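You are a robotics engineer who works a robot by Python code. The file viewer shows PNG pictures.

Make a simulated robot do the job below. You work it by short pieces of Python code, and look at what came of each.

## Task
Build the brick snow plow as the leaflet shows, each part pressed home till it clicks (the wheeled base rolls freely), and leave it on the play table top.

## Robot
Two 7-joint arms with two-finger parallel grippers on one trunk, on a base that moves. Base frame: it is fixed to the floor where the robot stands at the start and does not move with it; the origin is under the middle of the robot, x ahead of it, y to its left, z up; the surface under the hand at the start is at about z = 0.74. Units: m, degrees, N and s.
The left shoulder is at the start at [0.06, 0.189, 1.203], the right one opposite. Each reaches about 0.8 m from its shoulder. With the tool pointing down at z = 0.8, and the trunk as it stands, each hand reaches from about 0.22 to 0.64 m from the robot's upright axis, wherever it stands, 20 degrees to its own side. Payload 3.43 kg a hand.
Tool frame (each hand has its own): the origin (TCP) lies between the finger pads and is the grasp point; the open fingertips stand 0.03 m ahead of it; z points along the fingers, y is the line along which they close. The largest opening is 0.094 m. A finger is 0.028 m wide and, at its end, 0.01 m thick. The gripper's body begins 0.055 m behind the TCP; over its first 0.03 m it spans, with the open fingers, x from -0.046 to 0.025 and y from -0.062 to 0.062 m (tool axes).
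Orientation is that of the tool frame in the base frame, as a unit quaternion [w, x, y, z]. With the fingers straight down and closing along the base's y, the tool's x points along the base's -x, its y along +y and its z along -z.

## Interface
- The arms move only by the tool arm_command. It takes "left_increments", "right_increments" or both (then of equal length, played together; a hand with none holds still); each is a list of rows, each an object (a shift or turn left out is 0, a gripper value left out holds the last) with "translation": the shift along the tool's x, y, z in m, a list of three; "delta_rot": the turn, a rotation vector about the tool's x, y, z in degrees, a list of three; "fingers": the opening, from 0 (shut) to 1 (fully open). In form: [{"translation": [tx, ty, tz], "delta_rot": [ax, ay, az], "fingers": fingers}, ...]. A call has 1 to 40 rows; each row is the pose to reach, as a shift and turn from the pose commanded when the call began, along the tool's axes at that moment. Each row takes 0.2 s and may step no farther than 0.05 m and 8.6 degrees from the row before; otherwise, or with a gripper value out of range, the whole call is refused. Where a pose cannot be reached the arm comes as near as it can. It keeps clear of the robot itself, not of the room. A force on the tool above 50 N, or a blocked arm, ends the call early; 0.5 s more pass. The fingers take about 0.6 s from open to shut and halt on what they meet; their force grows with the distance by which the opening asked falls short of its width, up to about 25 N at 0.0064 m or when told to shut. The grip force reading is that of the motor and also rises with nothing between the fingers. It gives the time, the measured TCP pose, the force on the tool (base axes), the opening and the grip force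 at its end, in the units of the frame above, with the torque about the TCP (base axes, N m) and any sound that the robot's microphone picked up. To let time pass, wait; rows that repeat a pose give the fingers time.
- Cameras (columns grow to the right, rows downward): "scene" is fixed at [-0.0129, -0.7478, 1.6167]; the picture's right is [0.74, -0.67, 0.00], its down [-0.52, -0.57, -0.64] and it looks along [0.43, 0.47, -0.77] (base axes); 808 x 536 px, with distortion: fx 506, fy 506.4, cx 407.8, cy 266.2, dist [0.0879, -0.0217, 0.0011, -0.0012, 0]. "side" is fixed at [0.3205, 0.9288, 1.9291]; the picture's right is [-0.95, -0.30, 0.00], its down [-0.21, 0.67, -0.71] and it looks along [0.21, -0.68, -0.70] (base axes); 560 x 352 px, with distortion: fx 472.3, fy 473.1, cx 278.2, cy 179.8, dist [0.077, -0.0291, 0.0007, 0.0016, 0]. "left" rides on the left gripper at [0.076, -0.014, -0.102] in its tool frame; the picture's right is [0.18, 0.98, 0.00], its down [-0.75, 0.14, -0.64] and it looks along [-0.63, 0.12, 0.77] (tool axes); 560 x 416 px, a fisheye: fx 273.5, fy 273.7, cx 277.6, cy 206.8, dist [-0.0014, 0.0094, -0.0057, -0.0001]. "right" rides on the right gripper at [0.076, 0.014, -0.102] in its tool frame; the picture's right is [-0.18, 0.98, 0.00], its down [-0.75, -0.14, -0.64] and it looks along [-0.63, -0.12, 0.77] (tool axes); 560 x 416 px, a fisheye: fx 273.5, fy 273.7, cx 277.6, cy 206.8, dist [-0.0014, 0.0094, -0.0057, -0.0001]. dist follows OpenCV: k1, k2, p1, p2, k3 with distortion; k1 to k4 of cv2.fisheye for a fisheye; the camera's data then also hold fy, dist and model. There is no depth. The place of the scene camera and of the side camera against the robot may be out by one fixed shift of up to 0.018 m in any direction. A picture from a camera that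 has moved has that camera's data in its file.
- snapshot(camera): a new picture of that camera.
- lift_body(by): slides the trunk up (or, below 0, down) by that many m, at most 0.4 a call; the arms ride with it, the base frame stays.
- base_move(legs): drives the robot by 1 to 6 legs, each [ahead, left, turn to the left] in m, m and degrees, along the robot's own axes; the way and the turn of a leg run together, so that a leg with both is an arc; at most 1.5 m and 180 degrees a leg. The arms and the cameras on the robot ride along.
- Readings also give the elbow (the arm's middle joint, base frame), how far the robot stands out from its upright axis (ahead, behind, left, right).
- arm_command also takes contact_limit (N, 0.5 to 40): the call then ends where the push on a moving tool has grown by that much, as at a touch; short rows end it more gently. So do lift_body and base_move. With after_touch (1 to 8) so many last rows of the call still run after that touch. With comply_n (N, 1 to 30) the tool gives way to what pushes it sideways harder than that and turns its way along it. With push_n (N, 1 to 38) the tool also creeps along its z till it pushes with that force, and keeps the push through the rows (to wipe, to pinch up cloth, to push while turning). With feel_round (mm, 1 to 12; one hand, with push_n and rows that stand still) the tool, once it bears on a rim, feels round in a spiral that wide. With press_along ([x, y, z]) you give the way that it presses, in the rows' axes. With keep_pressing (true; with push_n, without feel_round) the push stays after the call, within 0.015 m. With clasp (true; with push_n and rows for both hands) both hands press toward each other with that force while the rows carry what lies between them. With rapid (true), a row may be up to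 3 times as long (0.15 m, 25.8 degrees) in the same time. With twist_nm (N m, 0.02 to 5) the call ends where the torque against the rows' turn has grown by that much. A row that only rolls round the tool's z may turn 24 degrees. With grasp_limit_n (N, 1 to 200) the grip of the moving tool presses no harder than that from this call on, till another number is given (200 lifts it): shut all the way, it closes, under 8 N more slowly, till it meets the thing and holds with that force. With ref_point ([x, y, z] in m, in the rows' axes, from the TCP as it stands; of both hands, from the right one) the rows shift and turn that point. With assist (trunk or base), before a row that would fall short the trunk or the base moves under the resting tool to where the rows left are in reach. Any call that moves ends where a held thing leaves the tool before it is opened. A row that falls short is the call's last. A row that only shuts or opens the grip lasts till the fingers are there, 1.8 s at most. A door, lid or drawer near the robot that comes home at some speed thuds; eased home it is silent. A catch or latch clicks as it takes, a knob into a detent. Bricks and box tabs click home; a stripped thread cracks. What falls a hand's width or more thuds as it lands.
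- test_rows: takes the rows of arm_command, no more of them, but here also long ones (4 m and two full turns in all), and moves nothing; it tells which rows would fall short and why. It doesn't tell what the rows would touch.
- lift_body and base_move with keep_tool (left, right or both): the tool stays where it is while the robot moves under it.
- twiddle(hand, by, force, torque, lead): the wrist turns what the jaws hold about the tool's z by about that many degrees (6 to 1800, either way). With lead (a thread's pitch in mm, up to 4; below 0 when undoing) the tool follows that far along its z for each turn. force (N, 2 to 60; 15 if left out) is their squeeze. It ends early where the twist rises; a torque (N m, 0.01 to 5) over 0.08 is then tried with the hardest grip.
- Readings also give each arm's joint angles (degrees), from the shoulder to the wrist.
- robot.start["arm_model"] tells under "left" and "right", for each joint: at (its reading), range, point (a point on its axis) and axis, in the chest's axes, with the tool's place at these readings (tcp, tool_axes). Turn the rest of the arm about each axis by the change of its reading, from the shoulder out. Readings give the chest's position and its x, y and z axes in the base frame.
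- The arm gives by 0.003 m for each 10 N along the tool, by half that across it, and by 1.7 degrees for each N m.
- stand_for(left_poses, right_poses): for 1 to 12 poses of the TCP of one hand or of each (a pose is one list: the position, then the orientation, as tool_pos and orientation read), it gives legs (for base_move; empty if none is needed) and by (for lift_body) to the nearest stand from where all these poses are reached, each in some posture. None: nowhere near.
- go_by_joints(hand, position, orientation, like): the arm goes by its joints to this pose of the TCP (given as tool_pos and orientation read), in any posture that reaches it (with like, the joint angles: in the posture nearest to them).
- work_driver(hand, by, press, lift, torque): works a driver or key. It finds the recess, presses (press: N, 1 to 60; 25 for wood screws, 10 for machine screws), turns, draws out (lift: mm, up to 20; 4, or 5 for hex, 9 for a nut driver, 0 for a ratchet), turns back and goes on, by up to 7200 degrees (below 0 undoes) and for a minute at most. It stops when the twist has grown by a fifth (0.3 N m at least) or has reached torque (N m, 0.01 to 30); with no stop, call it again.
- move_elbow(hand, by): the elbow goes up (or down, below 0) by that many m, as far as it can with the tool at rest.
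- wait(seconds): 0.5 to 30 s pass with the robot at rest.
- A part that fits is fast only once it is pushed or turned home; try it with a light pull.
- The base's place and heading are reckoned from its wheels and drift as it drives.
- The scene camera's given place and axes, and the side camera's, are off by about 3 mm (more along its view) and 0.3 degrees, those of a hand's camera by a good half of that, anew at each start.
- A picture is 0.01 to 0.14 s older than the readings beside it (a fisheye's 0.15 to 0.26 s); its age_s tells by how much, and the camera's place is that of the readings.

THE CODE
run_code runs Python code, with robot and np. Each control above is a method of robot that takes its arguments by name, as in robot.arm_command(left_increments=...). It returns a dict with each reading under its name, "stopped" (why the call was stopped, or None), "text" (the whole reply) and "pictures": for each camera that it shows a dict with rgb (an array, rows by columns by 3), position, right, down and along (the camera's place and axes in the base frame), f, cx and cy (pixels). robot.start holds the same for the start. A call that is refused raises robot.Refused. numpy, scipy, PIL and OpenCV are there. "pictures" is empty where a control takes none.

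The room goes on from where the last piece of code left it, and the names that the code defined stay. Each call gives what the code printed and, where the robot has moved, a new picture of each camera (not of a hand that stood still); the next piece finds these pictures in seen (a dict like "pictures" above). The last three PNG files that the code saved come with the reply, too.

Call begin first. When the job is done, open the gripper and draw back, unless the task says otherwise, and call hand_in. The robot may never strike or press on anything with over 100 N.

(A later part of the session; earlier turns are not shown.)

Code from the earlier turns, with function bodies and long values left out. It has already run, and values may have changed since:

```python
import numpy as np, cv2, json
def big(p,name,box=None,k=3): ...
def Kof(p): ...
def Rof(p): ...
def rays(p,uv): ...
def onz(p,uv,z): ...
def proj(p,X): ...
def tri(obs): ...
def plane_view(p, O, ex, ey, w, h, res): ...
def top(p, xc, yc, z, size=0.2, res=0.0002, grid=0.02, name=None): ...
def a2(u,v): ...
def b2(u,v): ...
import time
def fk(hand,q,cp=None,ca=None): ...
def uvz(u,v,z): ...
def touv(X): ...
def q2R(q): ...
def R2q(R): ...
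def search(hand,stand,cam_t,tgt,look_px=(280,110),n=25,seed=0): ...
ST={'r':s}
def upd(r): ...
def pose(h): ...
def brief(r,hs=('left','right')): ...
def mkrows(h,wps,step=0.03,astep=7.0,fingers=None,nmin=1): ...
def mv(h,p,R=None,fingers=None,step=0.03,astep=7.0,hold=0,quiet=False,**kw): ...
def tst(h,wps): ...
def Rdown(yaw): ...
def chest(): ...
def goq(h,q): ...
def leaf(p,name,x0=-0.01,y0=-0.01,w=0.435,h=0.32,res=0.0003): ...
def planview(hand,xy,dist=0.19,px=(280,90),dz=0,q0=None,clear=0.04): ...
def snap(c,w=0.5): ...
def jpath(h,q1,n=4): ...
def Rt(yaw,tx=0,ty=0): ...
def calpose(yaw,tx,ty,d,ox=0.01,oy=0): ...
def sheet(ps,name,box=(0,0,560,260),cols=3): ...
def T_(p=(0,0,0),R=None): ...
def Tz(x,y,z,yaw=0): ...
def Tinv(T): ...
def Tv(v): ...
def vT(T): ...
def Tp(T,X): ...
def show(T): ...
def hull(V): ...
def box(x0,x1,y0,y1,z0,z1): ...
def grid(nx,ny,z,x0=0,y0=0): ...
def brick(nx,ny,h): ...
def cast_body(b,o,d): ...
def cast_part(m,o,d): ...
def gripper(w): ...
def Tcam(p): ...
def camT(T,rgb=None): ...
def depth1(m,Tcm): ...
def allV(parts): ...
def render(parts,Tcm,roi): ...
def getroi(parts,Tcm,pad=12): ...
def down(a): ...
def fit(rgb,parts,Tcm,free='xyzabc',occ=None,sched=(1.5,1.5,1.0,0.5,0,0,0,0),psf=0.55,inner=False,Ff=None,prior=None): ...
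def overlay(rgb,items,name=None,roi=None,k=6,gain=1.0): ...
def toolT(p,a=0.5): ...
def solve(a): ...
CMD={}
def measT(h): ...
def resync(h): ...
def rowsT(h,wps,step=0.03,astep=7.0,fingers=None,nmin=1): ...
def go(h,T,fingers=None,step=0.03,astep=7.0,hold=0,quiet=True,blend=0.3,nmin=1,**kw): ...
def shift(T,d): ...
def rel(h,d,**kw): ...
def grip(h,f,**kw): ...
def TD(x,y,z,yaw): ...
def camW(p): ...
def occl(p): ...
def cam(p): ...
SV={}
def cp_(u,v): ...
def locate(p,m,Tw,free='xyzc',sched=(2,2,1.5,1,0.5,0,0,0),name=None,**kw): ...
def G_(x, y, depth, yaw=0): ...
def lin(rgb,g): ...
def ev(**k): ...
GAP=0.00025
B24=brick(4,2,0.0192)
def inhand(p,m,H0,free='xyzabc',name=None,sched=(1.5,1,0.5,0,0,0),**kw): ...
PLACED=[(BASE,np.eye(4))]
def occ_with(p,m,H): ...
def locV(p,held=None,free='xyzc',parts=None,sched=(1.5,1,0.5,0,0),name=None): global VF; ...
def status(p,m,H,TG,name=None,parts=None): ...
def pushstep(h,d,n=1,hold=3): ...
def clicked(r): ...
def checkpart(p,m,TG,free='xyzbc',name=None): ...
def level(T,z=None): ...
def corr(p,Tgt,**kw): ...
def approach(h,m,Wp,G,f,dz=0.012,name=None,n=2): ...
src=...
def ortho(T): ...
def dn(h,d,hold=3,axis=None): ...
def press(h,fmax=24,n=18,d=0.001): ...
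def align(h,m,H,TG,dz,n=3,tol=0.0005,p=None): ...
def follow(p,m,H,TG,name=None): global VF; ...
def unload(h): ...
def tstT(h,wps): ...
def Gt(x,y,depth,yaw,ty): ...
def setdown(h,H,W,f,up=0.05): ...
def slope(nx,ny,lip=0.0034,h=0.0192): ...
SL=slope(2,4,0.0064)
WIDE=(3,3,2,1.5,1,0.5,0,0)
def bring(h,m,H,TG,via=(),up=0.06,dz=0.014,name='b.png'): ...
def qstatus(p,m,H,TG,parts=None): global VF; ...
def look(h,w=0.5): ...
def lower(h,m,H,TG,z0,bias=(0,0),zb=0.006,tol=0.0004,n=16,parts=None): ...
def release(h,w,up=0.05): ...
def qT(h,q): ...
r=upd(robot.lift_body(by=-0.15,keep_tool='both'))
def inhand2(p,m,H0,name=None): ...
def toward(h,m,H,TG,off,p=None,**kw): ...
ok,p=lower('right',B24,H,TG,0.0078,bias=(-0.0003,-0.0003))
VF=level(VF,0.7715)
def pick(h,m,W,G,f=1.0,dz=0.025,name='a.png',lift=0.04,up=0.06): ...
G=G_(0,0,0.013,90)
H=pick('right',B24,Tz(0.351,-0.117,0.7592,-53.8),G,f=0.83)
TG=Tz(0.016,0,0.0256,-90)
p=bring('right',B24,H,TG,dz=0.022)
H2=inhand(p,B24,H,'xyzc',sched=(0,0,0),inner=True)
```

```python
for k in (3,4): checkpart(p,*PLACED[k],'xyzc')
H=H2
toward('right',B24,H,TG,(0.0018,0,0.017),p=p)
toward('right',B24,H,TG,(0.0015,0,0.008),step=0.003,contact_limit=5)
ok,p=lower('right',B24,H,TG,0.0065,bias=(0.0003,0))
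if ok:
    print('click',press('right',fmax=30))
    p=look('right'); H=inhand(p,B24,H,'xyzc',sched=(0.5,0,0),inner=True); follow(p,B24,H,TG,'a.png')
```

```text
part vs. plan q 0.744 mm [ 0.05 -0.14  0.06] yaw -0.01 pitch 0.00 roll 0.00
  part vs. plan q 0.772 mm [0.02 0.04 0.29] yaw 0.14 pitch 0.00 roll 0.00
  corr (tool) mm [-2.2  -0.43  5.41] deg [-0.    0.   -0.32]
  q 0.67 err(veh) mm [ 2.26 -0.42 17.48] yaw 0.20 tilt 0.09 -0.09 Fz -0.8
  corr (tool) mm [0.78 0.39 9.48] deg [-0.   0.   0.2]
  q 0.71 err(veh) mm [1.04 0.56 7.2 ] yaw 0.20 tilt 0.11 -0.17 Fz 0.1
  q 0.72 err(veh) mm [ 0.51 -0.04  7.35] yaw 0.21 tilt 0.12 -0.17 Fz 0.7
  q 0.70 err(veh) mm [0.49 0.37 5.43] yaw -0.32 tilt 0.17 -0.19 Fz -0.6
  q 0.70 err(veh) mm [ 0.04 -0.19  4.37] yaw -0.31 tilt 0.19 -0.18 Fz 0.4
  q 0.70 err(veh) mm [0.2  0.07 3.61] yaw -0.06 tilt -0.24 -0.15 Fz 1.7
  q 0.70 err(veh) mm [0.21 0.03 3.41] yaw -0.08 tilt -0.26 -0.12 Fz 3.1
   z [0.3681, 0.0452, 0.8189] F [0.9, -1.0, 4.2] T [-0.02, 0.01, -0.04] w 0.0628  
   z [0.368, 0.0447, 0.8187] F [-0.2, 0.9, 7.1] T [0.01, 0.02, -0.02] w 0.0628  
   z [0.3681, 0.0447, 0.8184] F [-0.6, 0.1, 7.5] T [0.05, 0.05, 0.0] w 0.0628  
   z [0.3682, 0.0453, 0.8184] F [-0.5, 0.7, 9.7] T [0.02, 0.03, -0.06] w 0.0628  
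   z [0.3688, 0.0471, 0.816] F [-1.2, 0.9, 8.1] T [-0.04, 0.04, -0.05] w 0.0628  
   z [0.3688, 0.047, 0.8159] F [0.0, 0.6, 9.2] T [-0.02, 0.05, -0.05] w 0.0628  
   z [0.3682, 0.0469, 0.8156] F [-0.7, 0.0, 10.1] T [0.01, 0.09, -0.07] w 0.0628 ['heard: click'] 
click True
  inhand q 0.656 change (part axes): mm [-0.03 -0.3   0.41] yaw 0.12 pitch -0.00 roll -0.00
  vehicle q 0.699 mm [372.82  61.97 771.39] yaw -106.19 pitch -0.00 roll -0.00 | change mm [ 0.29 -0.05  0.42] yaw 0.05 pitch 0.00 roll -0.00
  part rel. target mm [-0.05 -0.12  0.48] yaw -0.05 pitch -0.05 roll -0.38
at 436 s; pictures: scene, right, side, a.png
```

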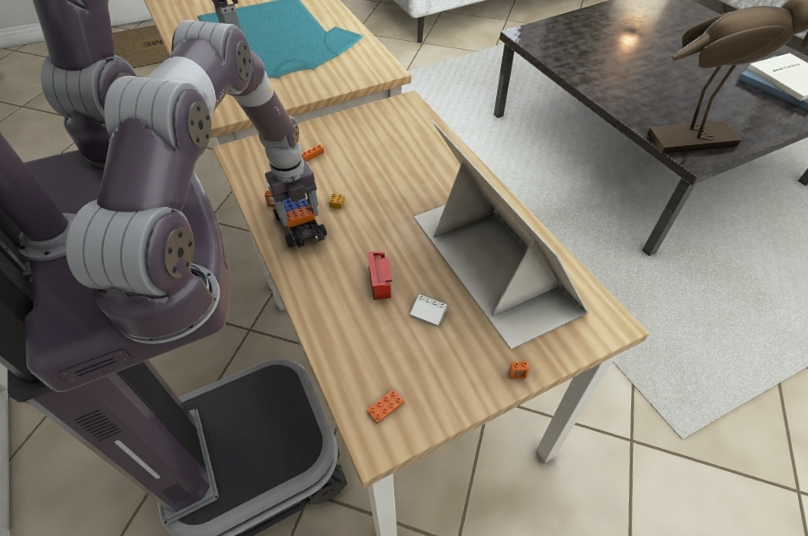

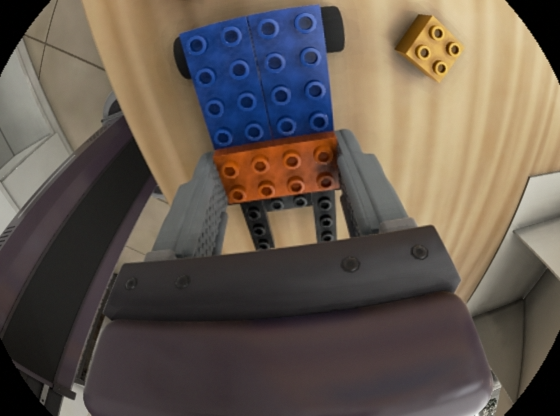

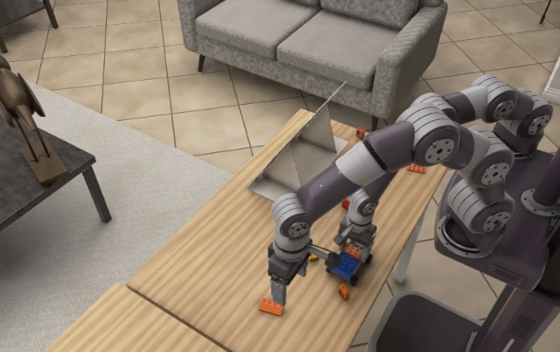

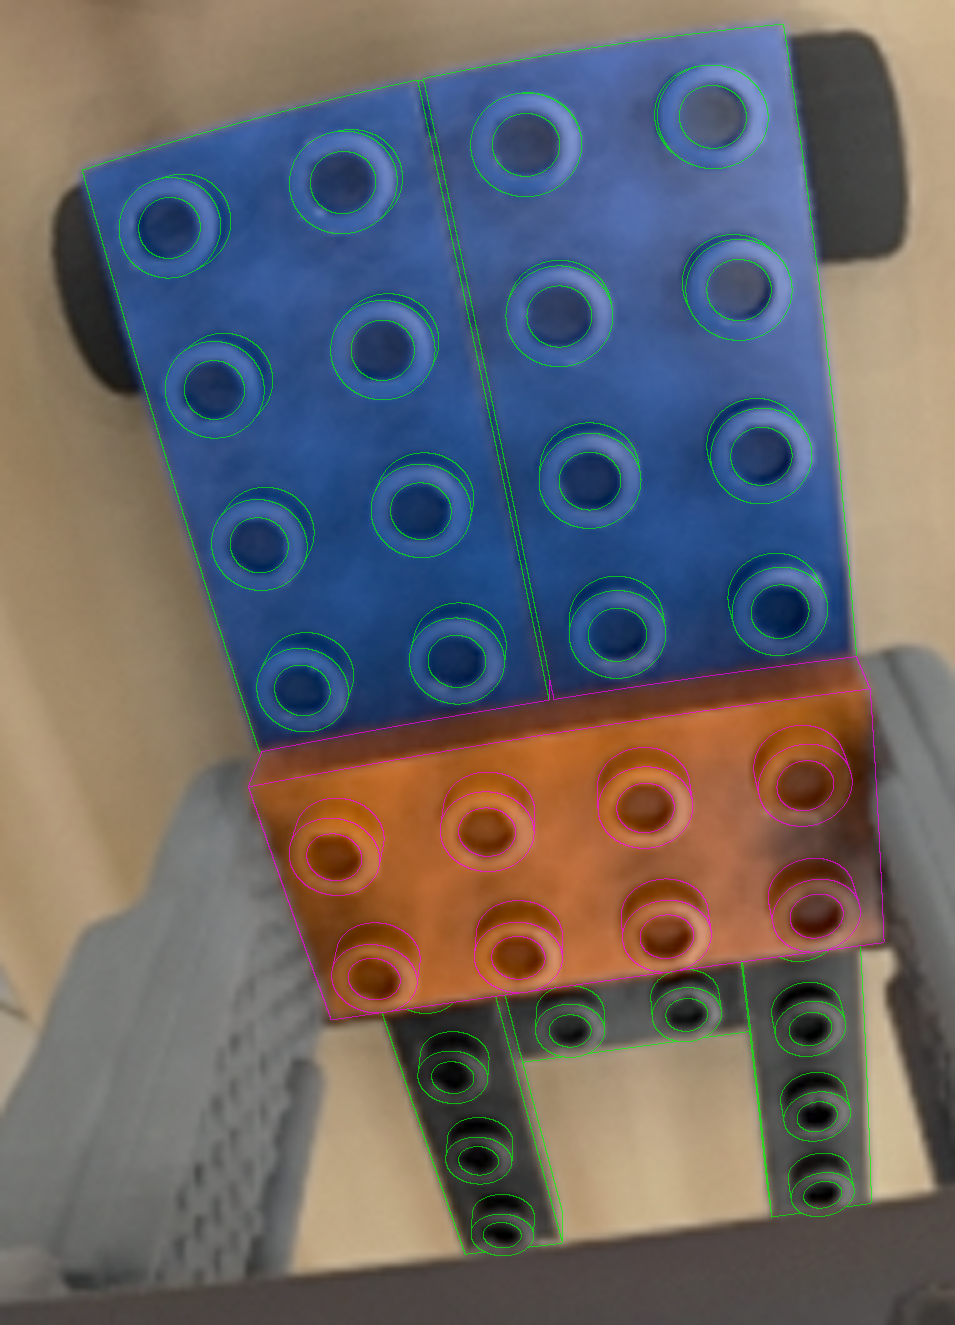

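```python
dn('right',0.001); dn('right',0.001)
release('right',0.064)
PLACED.append((B24,TG))
p=look('right'); locV(p,sched=(2,1.5,1,0.5,0,0)); checkpart(p,B24,TG,'xyzc')
VF=level(VF,0.7715)
go('right',[shift(CMD['right'],[0,0,0.06]),TD(0.36,-0.30,0.98,-40)])
resync('left')
go('left',TD(0.53,0.27,0.92,90)); print(ST['r']['left_joint angles'])
G=G_(-0.002,0,0.015,0)
H=pick('left',SL,Tz(0.551,0.271,0.7592,90),G,f=0.9)
TG=Tz(0.048,0,0.0256,0)
p=bring('left',SL,H,TG,via=[TD(0.47,0.17,0.90,-10)],dz=0.028); print(ST['r']['left_joint angles'])
H2=inhand(p,SL,H,'xyzc',sched=(0,0,0),inner=True)
```

```text
z [0.369, 0.0466, 0.8153] F [1.2, -0.1, 12.0] T [-0.1, 0.08, -0.01] w 0.0628  
   z [0.3689, 0.0469, 0.8144] F [-1.0, -0.1, 17.7] T [-0.15, 0.15, -0.04] w 0.0628  
   z [0.3679, 0.0443, 0.8152] F [0.2, -0.5, 7.7] T [-0.03, 0.07, -0.02] w 0.0628  
   z [0.3681, 0.0448, 0.8152] F [0.2, -0.3, -0.2] T [0.03, 0.0, 0.08] w 0.0628  
unloaded -0.3
  vehicle q 0.734 mm [372.99  61.09 772.74] yaw -106.09 pitch 0.00 roll -0.00 | change mm [0.8  0.4  1.35] yaw 0.10 pitch 0.00 roll -0.00
  part vs. plan q 0.793 mm [-0.03 -0.09  0.31] yaw 0.07 pitch 0.00 roll -0.00
OFF right [ 3.9 -4.3 -0.7] [-0.  -0.1 -0. ]
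t 448.6 stopped None
  right [0.3542, -0.3008, 0.9807] [0.001, 0.342, 0.94, 0.0] F [-0.3, -0.3, -0.1] T [-0.04, 0.01, 0.01] w 0.0737 g 0.0
  > right joints allow a turn about the tool's z of: [140.0, -200.0]
[34.5, 35.9, 34.0, 76.3, 0.0, 33.6, 70.7]
OFF left [-2.8 -2.2 -2.5] [-0.2  0.  -0.3]
t 453.9 stopped None
  left [0.5532, 0.2718, 0.8367] [0.001, 0.709, -0.705, -0.001] F [0.4, 0.0, -0.9] T [0.0, 0.01, 0.0] w 0.0846 g 0.0
  > left joints allow a turn about the tool's z of: [240.0, -100.0]
  first fit 0.775 mm [552.65 271.14 759.61] yaw 90.05 pitch 0.00 roll -0.00
  fit q 0.732 mm [552.44 270.92 759.18] yaw 89.92 pitch 0.00 roll 0.00 | moved 0.5
  corr (tool) mm [ 1.41  1.18 25.8 ] deg [0.  0.  0.4]
  fit q 0.69 mm [551.84 272.36 757.84] yaw 89.95 pitch 0.00 roll 0.00 | moved 2.1
  tool vs. grasp mm [ 1.01 -0.79  0.05] yaw 0.10 pitch -0.03 roll -0.14 TCP [0.5526 0.2693 0.7728]
  width 0.063 [-0.3, 0.2, 1.2]
  inhand q 0.736 change (part axes): mm [-0.1  -0.32 -0.87] yaw 0.07 pitch 0.00 roll 0.00
  inhand q 0.744 change (part axes): mm [ 0.04  0.06 -0.05] yaw 0.20 pitch -0.36 roll 0.37
  joints [33.4, 56.6, 31.9, 61.6, 0.0, 30.0, 71.2]
  vehicle q 0.724 mm [372.74  60.08 771.89] yaw -106.13 pitch 0.00 roll -0.00 | change mm [1.04 0.05 0.39] yaw -0.04 pitch 0.00 roll -0.00
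  corr (tool) mm [-1.43 -0.35 10.57] deg [ 0.01 -0.01  0.09]
  vehicle q 0.671 mm [371.56  60.18 771.91] yaw -106.08 pitch 0.00 roll -0.00 | change mm [ 0.23 -1.16  0.01] yaw 0.05 pitch 0.00 roll 0.00
  part rel. target mm [ 0.43  0.14 28.44] yaw 0.05 pitch 0.15 roll 0.08
[-9.3, 22.0, 56.6, 100.2, -5.8, 1.0, -76.3]
  inhand q 0.646 change (part axes): mm [-0.2   0.22  0.23] yaw 0.01 pitch 0.00 roll 0.00
at 472 s; pictures: scene, right, left, side, a.png, b.png
```

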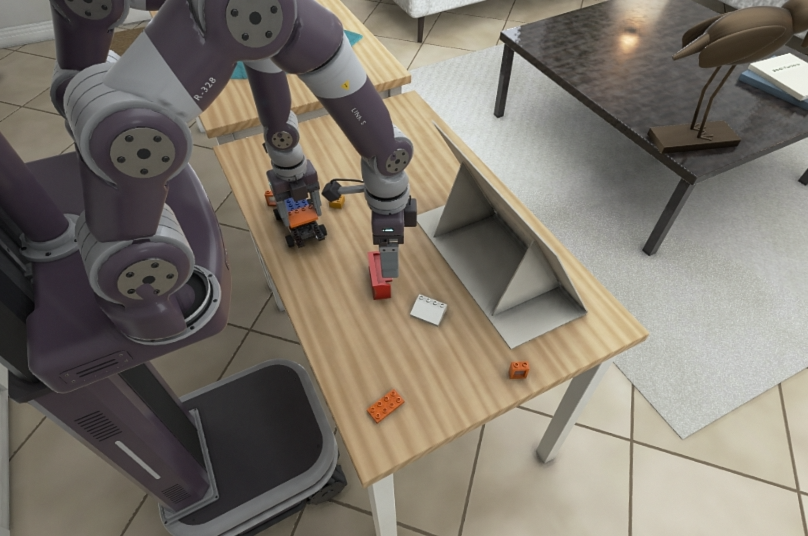

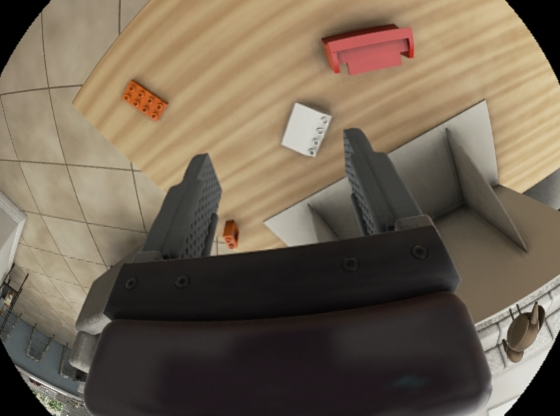

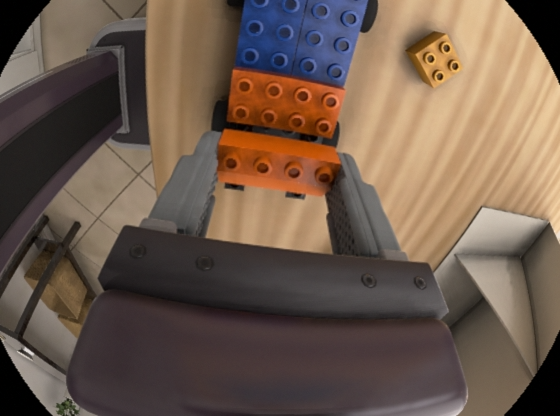

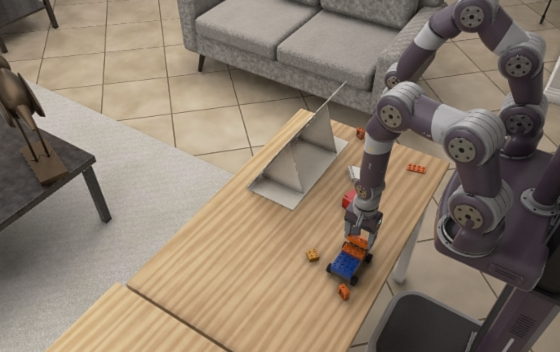

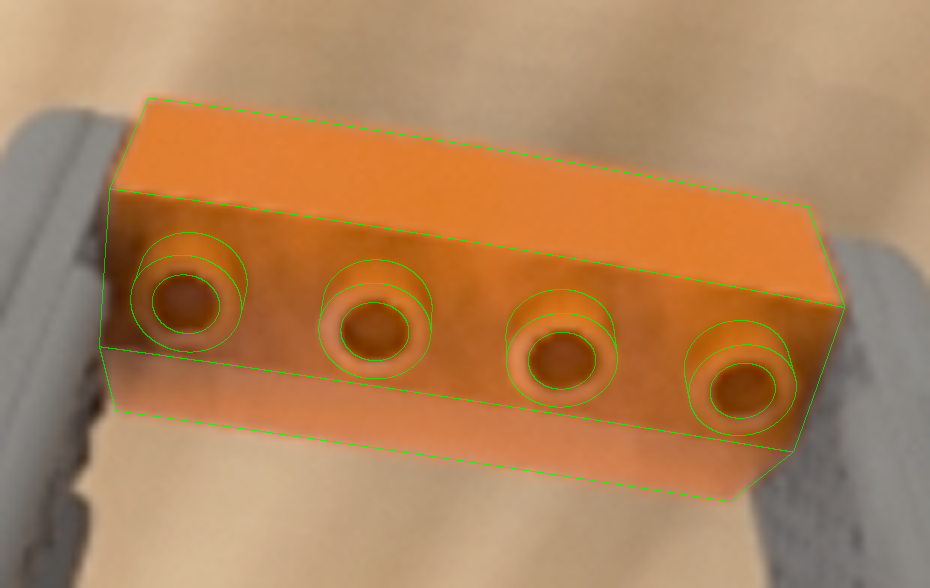

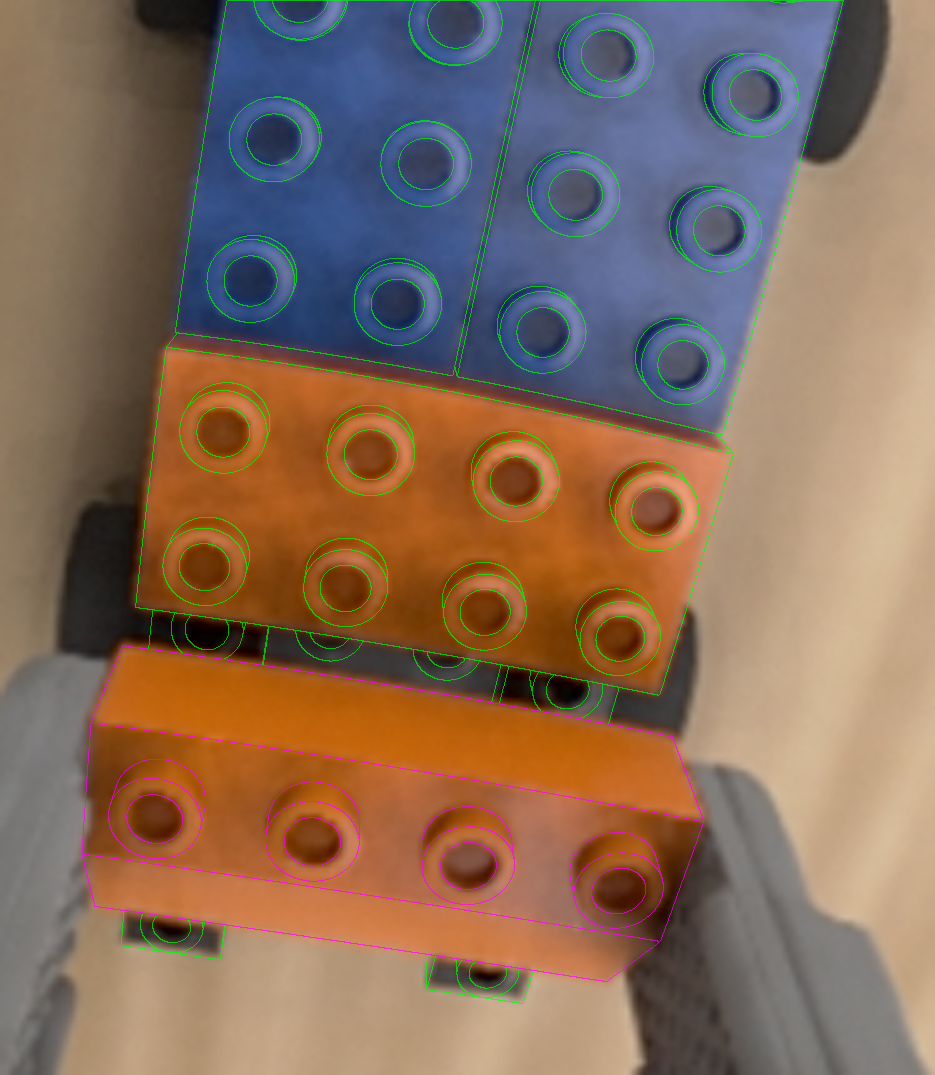

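```python
H=H2
rel('left',[0,0,0.02],step=0.01)
r=upd(robot.base_move(legs=[[-0.05,0,0]],keep_tool='both')); brief(r); print(r['left_joint angles'],r['robot x, y, heading'])
resync('left'); resync('right')
p=look('left'); locV(p,(SL,H),sched=WIDE); qstatus(p,SL,H,TG)
toward('left',SL,H,TG,(0.002,0,0.024),p=p); print(ST['r']['left_joint angles'])
toward('left',SL,H,TG,(0.0015,0,0.008),step=0.003,contact_limit=5); print(ST['r']['left_joint angles'])
ok,p=lower('left',SL,H,TG,0.0065,bias=(0.0003,0))
if ok:
    print('click',press('left',fmax=26))
    p=look('left'); H=inhand(p,SL,H,'xyzc',sched=(0.5,0,0),inner=True); follow(p,SL,H,TG,'a.png')
```

```text
t 474.6 stopped None
  left [0.3615, 0.0168, 0.8605] [0.001, 0.8, 0.6, 0.003] F [0.4, -0.8, 0.2] T [-0.02, 0.05, -0.03] w 0.063 g 25.1
  right [0.3566, -0.3007, 0.9808] [0.001, 0.342, 0.94, 0.0] F [-0.3, -0.1, -0.3] T [0.0, 0.0, 0.0] w 0.0737 g 0.1
[-7.7, 24.4, 49.3, 95.4, -0.8, 10.6, -82.8] [-0.0378, -0.031, -14.9]
  vehicle q 0.735 mm [372.93  60.87 771.49] yaw -106.13 pitch 0.00 roll 0.00 | change mm [-1.04  1.12 -0.42] yaw -0.06 pitch 0.00 roll 0.00
  q 0.73 err(veh) mm [-0.32  0.39 47.88] yaw 0.13 tilt 0.16 0.21 Fz -0.7
  corr (tool) mm [-2.34 -0.46 23.88] deg [ 0.01 -0.01  0.13]
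[-8.3, 29.0, 50.5, 92.2, -1.1, 8.0, -81.9]
  q 0.71 err(veh) mm [ 2.5   0.62 22.14] yaw 0.10 tilt 0.09 0.19 Fz 0.4
  corr (tool) mm [ 1.02 -0.65 14.14] deg [ 0.   -0.    0.09]
[-8.0, 31.2, 51.1, 90.8, -1.4, 6.7, -81.9]
  q 0.76 err(veh) mm [ 0.86 -0.5   9.88] yaw 0.12 tilt 0.11 0.17 Fz 0.0
  q 0.77 err(veh) mm [ 0.08 -0.55  7.36] yaw 0.11 tilt 0.11 0.18 Fz -0.8
  q 0.77 err(veh) mm [ 0.61 -1.03  7.45] yaw 0.11 tilt 0.10 0.19 Fz -0.9
  q 0.74 err(veh) mm [ 0.6  -0.15  7.72] yaw 0.09 tilt 0.17 0.17 Fz 0.4
  q 0.77 err(veh) mm [ 0.23 -0.21  6.89] yaw 0.11 tilt 0.14 0.18 Fz -0.1
  q 0.75 err(veh) mm [-0.07  0.05  5.73] yaw 0.12 tilt 0.16 0.15 Fz -0.1
  q 0.78 err(veh) mm [ 0.46 -0.37  4.83] yaw 0.12 tilt 0.12 0.19 Fz 0.1
  q 0.30 err(veh) mm [-1.42 -0.14  2.76] yaw 0.04 tilt 0.15 0.23 Fz 0.1
poor fit
at 487 s; pictures: scene, left, side
```

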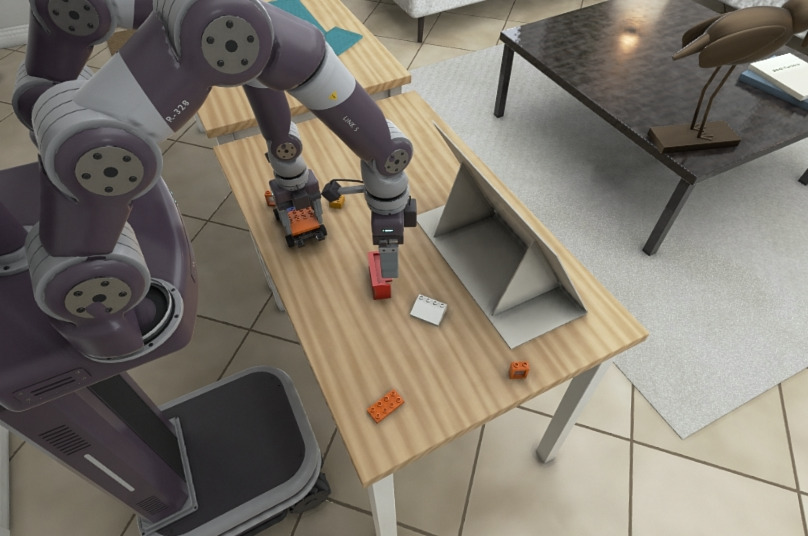

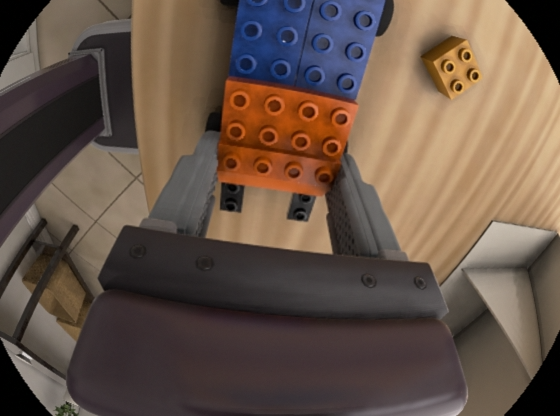

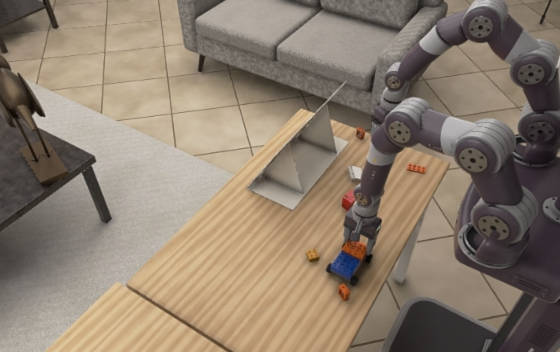

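```python
def qstatus(p,m,H,TG,parts=None):
    global VF
    C=camW(p); oc=occ_with(p,m,H); T,info=fit(p['rgb'],parts or PLACED,Tinv(C)@VF,'xyzc',oc,sched=(2,1.2,0.5,0))
    for k in range(2):
        if np.abs(info['last'][:3]).max()<0.12: break
        T,info=fit(p['rgb'],parts or PLACED,T,'xyzc',oc,sched=(2,1.5,1,0.5,0,0) if info['q']<0.5 else (0,0))
    VF=C@T; E=Tinv(VF@TG)@toolT(p)@H; v=vT(E); A=(TG[:3,:3]@v[:3])
    print('  q %.2f err(veh) mm %s yaw %.2f tilt %.2f %.2f Fz %.1f'%(info['q'],(A*1000).round(2),np.degrees(v[5]),np.degrees(v[3]),np.degrees(v[4]),p['Fz']))
    return A,np.degrees(v[5]),info['q']
ok,p=lower('left',SL,H,TG,0.0065,bias=(0.0003,0))
if ok:
    print('click',press('left',fmax=26))
    p=look('left'); H=inhand(p,SL,H,'xyzc',sched=(0.5,0,0),inner=True); follow(p,SL,H,TG,'a.png')
```

```text
q 0.77 err(veh) mm [ 0.08 -0.11  3.47] yaw 0.10 tilt 0.15 0.23 Fz -0.7
  q 0.77 err(veh) mm [0.24 0.17 3.03] yaw 0.13 tilt -0.05 0.12 Fz 2.3
   z [0.3601, 0.0164, 0.8154] F [-3.0, 1.1, 4.1] T [0.0, 0.07, 0.05] w 0.063  
   z [0.3601, 0.0161, 0.8152] F [-3.2, 1.4, 8.1] T [0.01, 0.08, 0.03] w 0.063  
   z [0.3602, 0.0153, 0.8156] F [-4.1, 1.2, 9.9] T [0.02, 0.12, 0.03] w 0.063  
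   z [0.3602, 0.0158, 0.8151] F [-1.9, 0.3, 9.1] T [0.0, 0.04, 0.03] w 0.063  
   z [0.3604, 0.0166, 0.8132] F [-2.8, -0.2, 9.3] T [0.0, 0.05, 0.0] w 0.063 ['heard: click'] 
click True
  inhand q 0.427 change (part axes): mm [-0.14 -0.04  0.23] yaw -0.02 pitch -0.00 roll 0.00
  vehicle q 0.772 mm [373.09  59.69 772.25] yaw -106.00 pitch 0.00 roll -0.00 | change mm [-0.02 -0.08  1.14] yaw -0.06 pitch 0.00 roll -0.00
  part rel. target mm [ 0.08  0.1  -0.24] yaw 0.06 pitch 0.14 roll 0.07
at 494 s; pictures: scene, left, side, a.png
```

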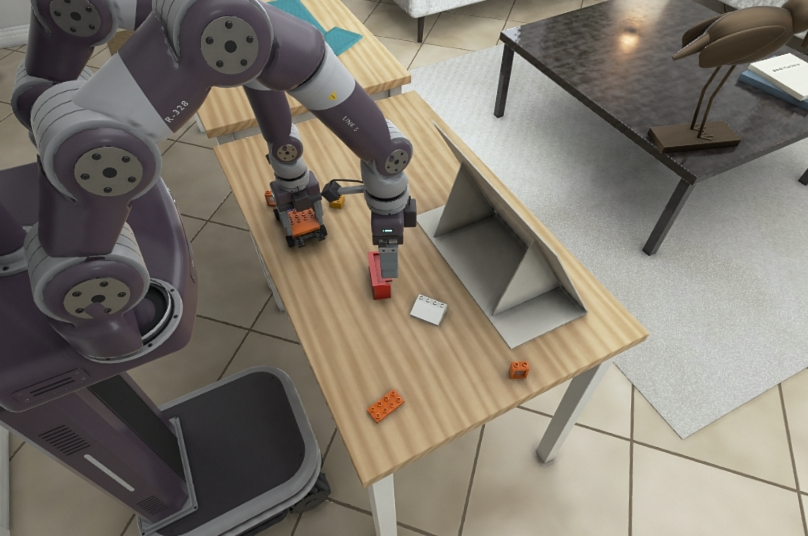

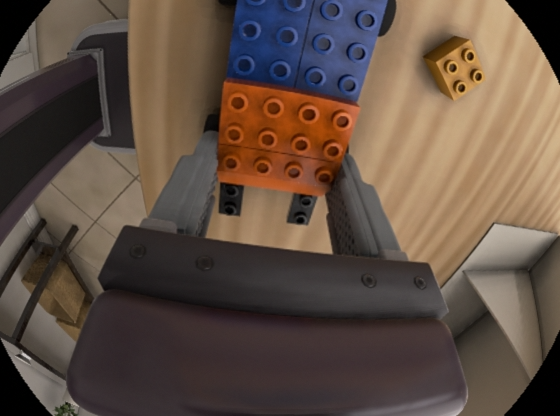

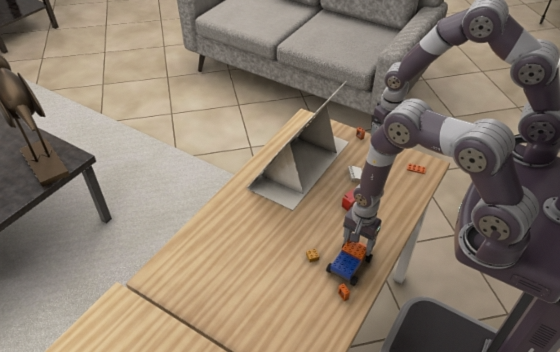

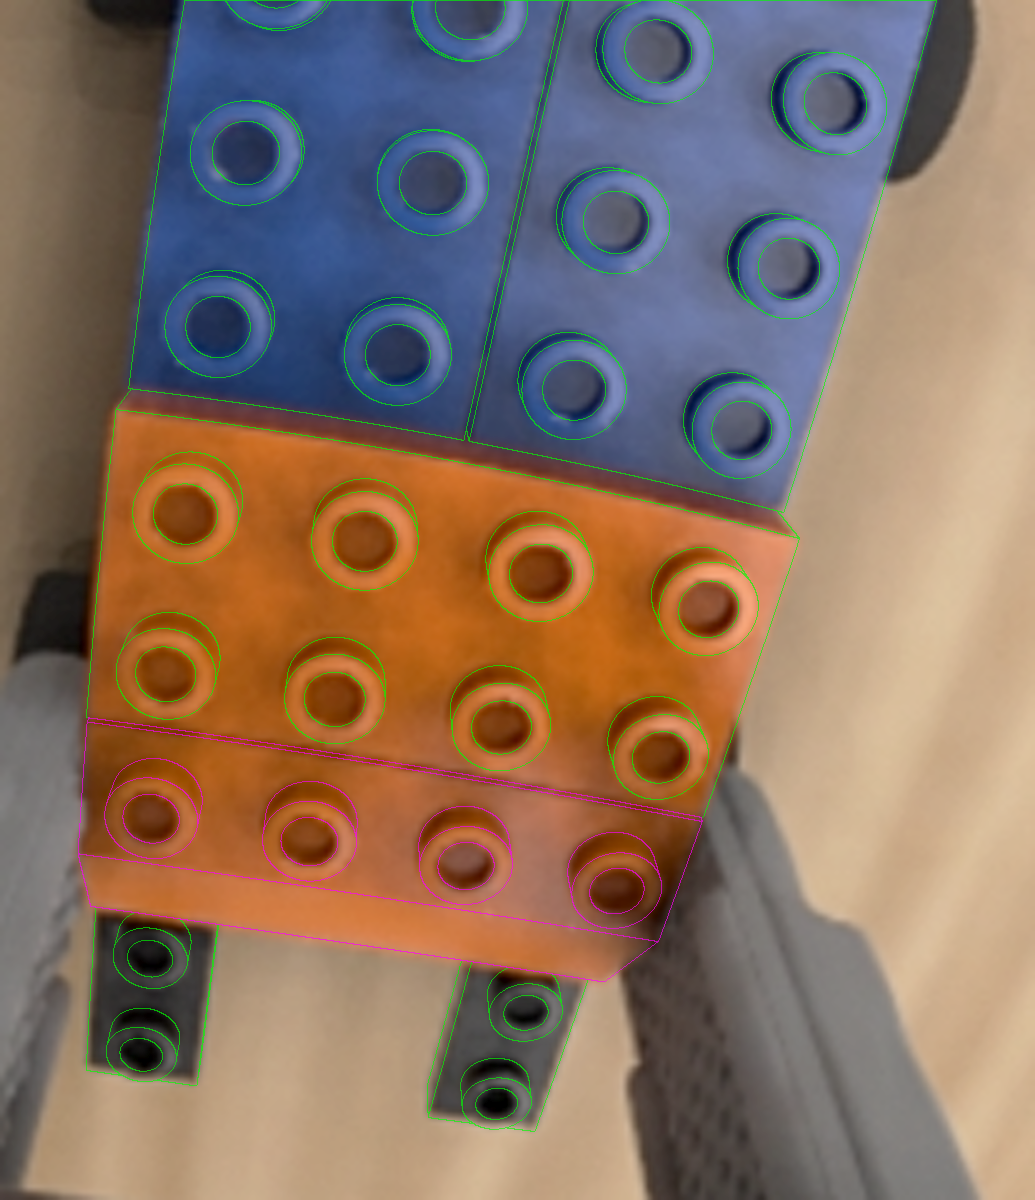

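```python
dn('left',0.001); dn('left',0.001)
release('left',0.064)
PLACED.append((SL,TG))
p=look('left'); locV(p,sched=(2,1.5,1,0.5,0,0)); checkpart(p,SL,TG,'xyzc')
VF=level(VF,0.7715)
go('left',[shift(CMD['left'],[0,0,0.04]),TD(0.42,0.20,0.93,-106)])
BD=dict(front=27.9,lip=15.4,top=8.0,w=47.6,wi=42.0,notch=-0.3,ck=-9.3,ckz=0.3,bend=9.0,bot=-41.8,cv=7.0)
def blade(**k):
    d=dict(BD); d.update(k); d={a:b/1000 for a,b in d.items()}
    def prism(prof,y0,y1): return hull([[x,y,z] for x,z in prof for y in(y0,y1)])
    B=[box(-0.016+GAP,d['lip']+0.001,-0.032+GAP,0.032-GAP,-0.0064,0),box(d['notch'],d['lip']+0.001,-d['wi']-0.001,d['wi']+0.001,-0.0064,0)]
    zs=np.linspace(d['top'],d['bot'],7); xs=d['front']-d['cv']*(1-np.linspace(-1,1,7)**2)
    for i in range(6): B.append(prism([(d['lip'],zs[i]),(xs[i],zs[i]),(xs[i+1],zs[i+1]),(d['lip'],zs[i+1])],-d['w'],d['w']))
    for sg in(-1,1): B.append(prism([(d['ck'],d['bot']),(d['ck'],d['ckz']),(d['bend'],d['top']),(d['lip']+0.0001,d['top']),(d['lip']+0.0001,d['bot'])],sg*d['wi'],sg*d['w']))
    return dict(bodies=B,studs=None,merge=True)
# faces that lie in one plane share a label
def labmap(m):
    if 'lm' not in m:
        E=np.concatenate([b['E'] for b in m['bodies']]); m['lm']=np.array([int(np.argmax(np.abs(E-e).max(1)<2e-5)) for e in E])
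    return m['lm']
src=src.replace("    S=m.get('studs')\n","    if m.get('merge'): lab=np.where(lab>=4,4+labmap(m)[np.maximum(lab-4,0)],lab)\n    S=m.get('studs')\n")
open('vis.py','w').write(src); exec(src)
BL=blade()
Wbl=Tz(0.4267,-0.2132,0.7818,147.26)@Tz(0.0158,0,0)
ims=[]
for k in('bl1','bl2','bl3'):
    q=SV[k]; T,info=fit(q['rgb'],BL,Tinv(camW(q))@Wbl,'xyzc',occl(q),sched=(1.5,1,0.5,0,0)); q['Tcm']=T; print(info['q'],show(camW(q)@T))
    overlay(q['rgb'],[(BL,T,(0,255,0))],{'bl1':'a','bl2':'b','bl3':'c'}[k]+'.png',k=7)
```

```text
z [0.3605, 0.0166, 0.8132] F [-3.2, 0.8, 10.6] T [0.04, 0.06, 0.05] w 0.063  
   z [0.3605, 0.0166, 0.8132] F [-2.8, 0.3, 13.7] T [0.02, 0.11, 0.04] w 0.063  
   z [0.3604, 0.0163, 0.8132] F [-2.1, 0.5, 2.8] T [-0.02, 0.03, 0.04] w 0.063  
unloaded 2.4
  vehicle q 0.768 mm [373.    59.25 771.93] yaw -106.22 pitch 0.00 roll -0.00 | change mm [ 0.45  0.04 -0.32] yaw -0.22 pitch 0.00 roll -0.00
  part vs. plan q 0.567 mm [-0.08  0.02  0.1 ] yaw -0.02 pitch 0.00 roll 0.00
OFF left [ 3.8 -2.3 -0.4] [ 0.  -0.3 -0.1]
t 504.1 stopped None
  left [0.4188, 0.2043, 0.9304] [0.001, 0.798, 0.602, -0.002] F [-0.6, 1.0, 0.2] T [-0.04, 0.01, 0.0] w 0.0736 g 0.1
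  > left joints allow a turn about the tool's z of: [50.0, -290.0]
0.68 mm [ 413.09 -204.81  782.08] yaw 147.53 pitch 0.00 roll 0.00
0.713 mm [ 413.15 -203.9   782.84] yaw 147.56 pitch 0.00 roll -0.00
0.604 mm [ 413.71 -204.59  782.22] yaw 147.41 pitch 0.00 roll 0.00
at 504 s; pictures: scene, left, side, a.png, b.png, c.png
```

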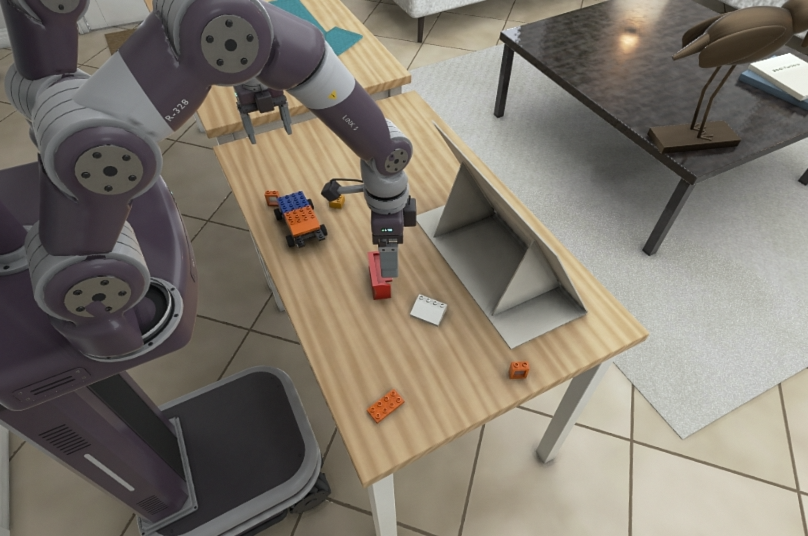

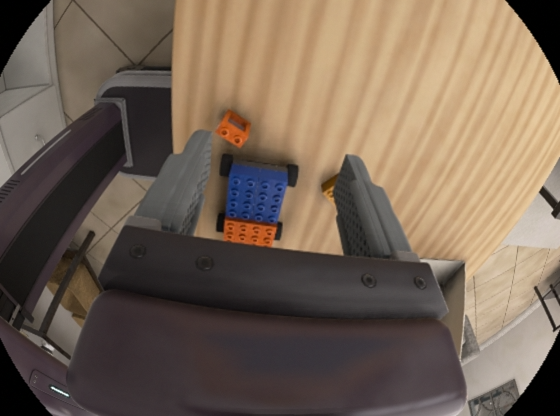

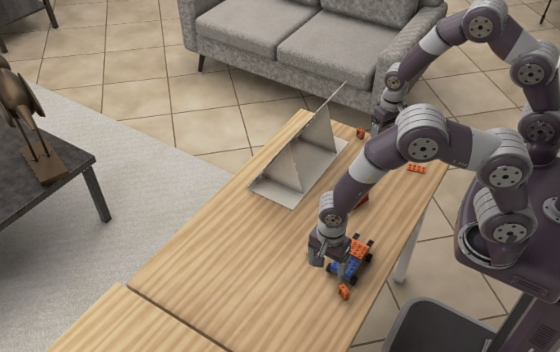

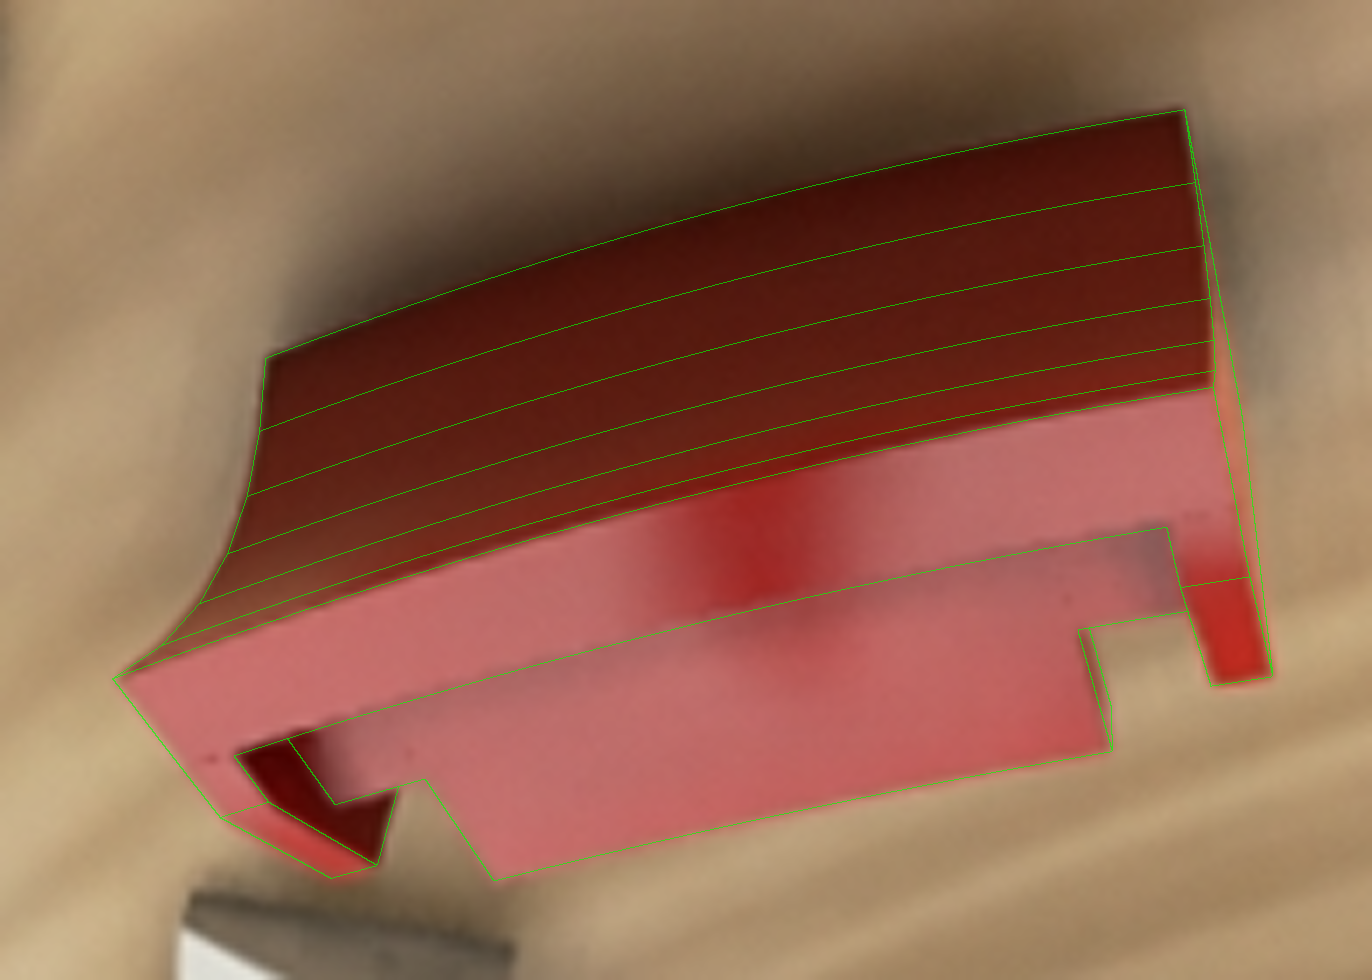

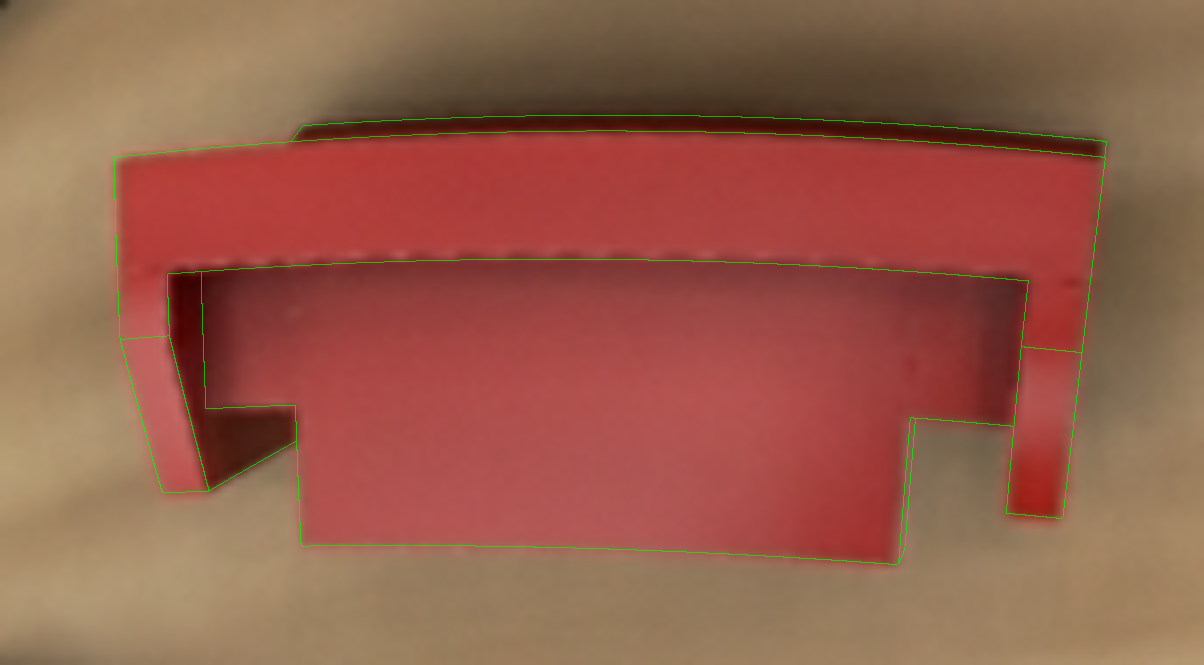

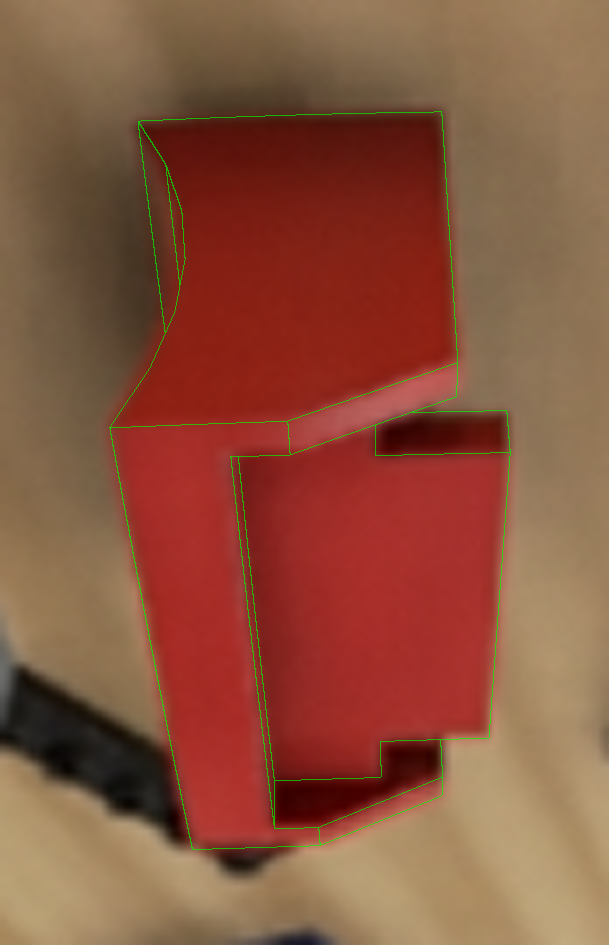

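```python
def score(m):
    return sum(fit(SV[k]['rgb'],m,SV[k]['Tcm'],'xyzc',occl(SV[k]),sched=(0,0))[1]['q'] for k in('bl1','bl2','bl3'))
t=time.time()
for key in ('lip','front','w','notch','ck','top','bot','wi'):
    st=0.4; sc=[score(blade(**{key:BD[key]+d})) for d in(-st,0,st)]
    a=(sc[0]+sc[2])/2-sc[1]; d=np.clip(-(sc[2]-sc[0])/(4*a),-1.5,1.5)*st if a<0 else st*np.sign(sc[2]-sc[0])
    BD[key]=round(BD[key]+d,2); print(key,np.round(sc,3),BD[key])
    if time.time()-t>100: break
BL=blade()
resync('right')
G=G_((BD['lip']+BD['front'])/2000,0,-0.001,90)
go('right',shift(Wbl@G,[0,0,0.05]),fingers=0.5,step=0.02)
p=look('right'); Wbl=locate(p,BL,Wbl,sched=WIDE,name='a.png'); print(ST['r']['right_joint angles'])
```

```text
lip [1.937 2.005 2.031] 15.85
front [1.936 2.033 1.961] 27.93
w [2.012 2.034 1.997] 47.55
notch [2.038 2.033 2.004] -0.58
ck [2.041 2.039 1.996] -9.52
top [1.998 2.045 2.035] 8.13
bot [2.052 2.051 2.039] -42.04
wi [2.024 2.053 2.   ] 41.94
  fit q 0.675 mm [ 412.58 -204.21  782.4 ] yaw 147.80 pitch 0.00 roll -0.00 | moved 1.1
[-19.7, 47.4, 22.6, 85.3, -0.2, 24.9, 127.8]
at 508 s; pictures: scene, right, side, a.png
```

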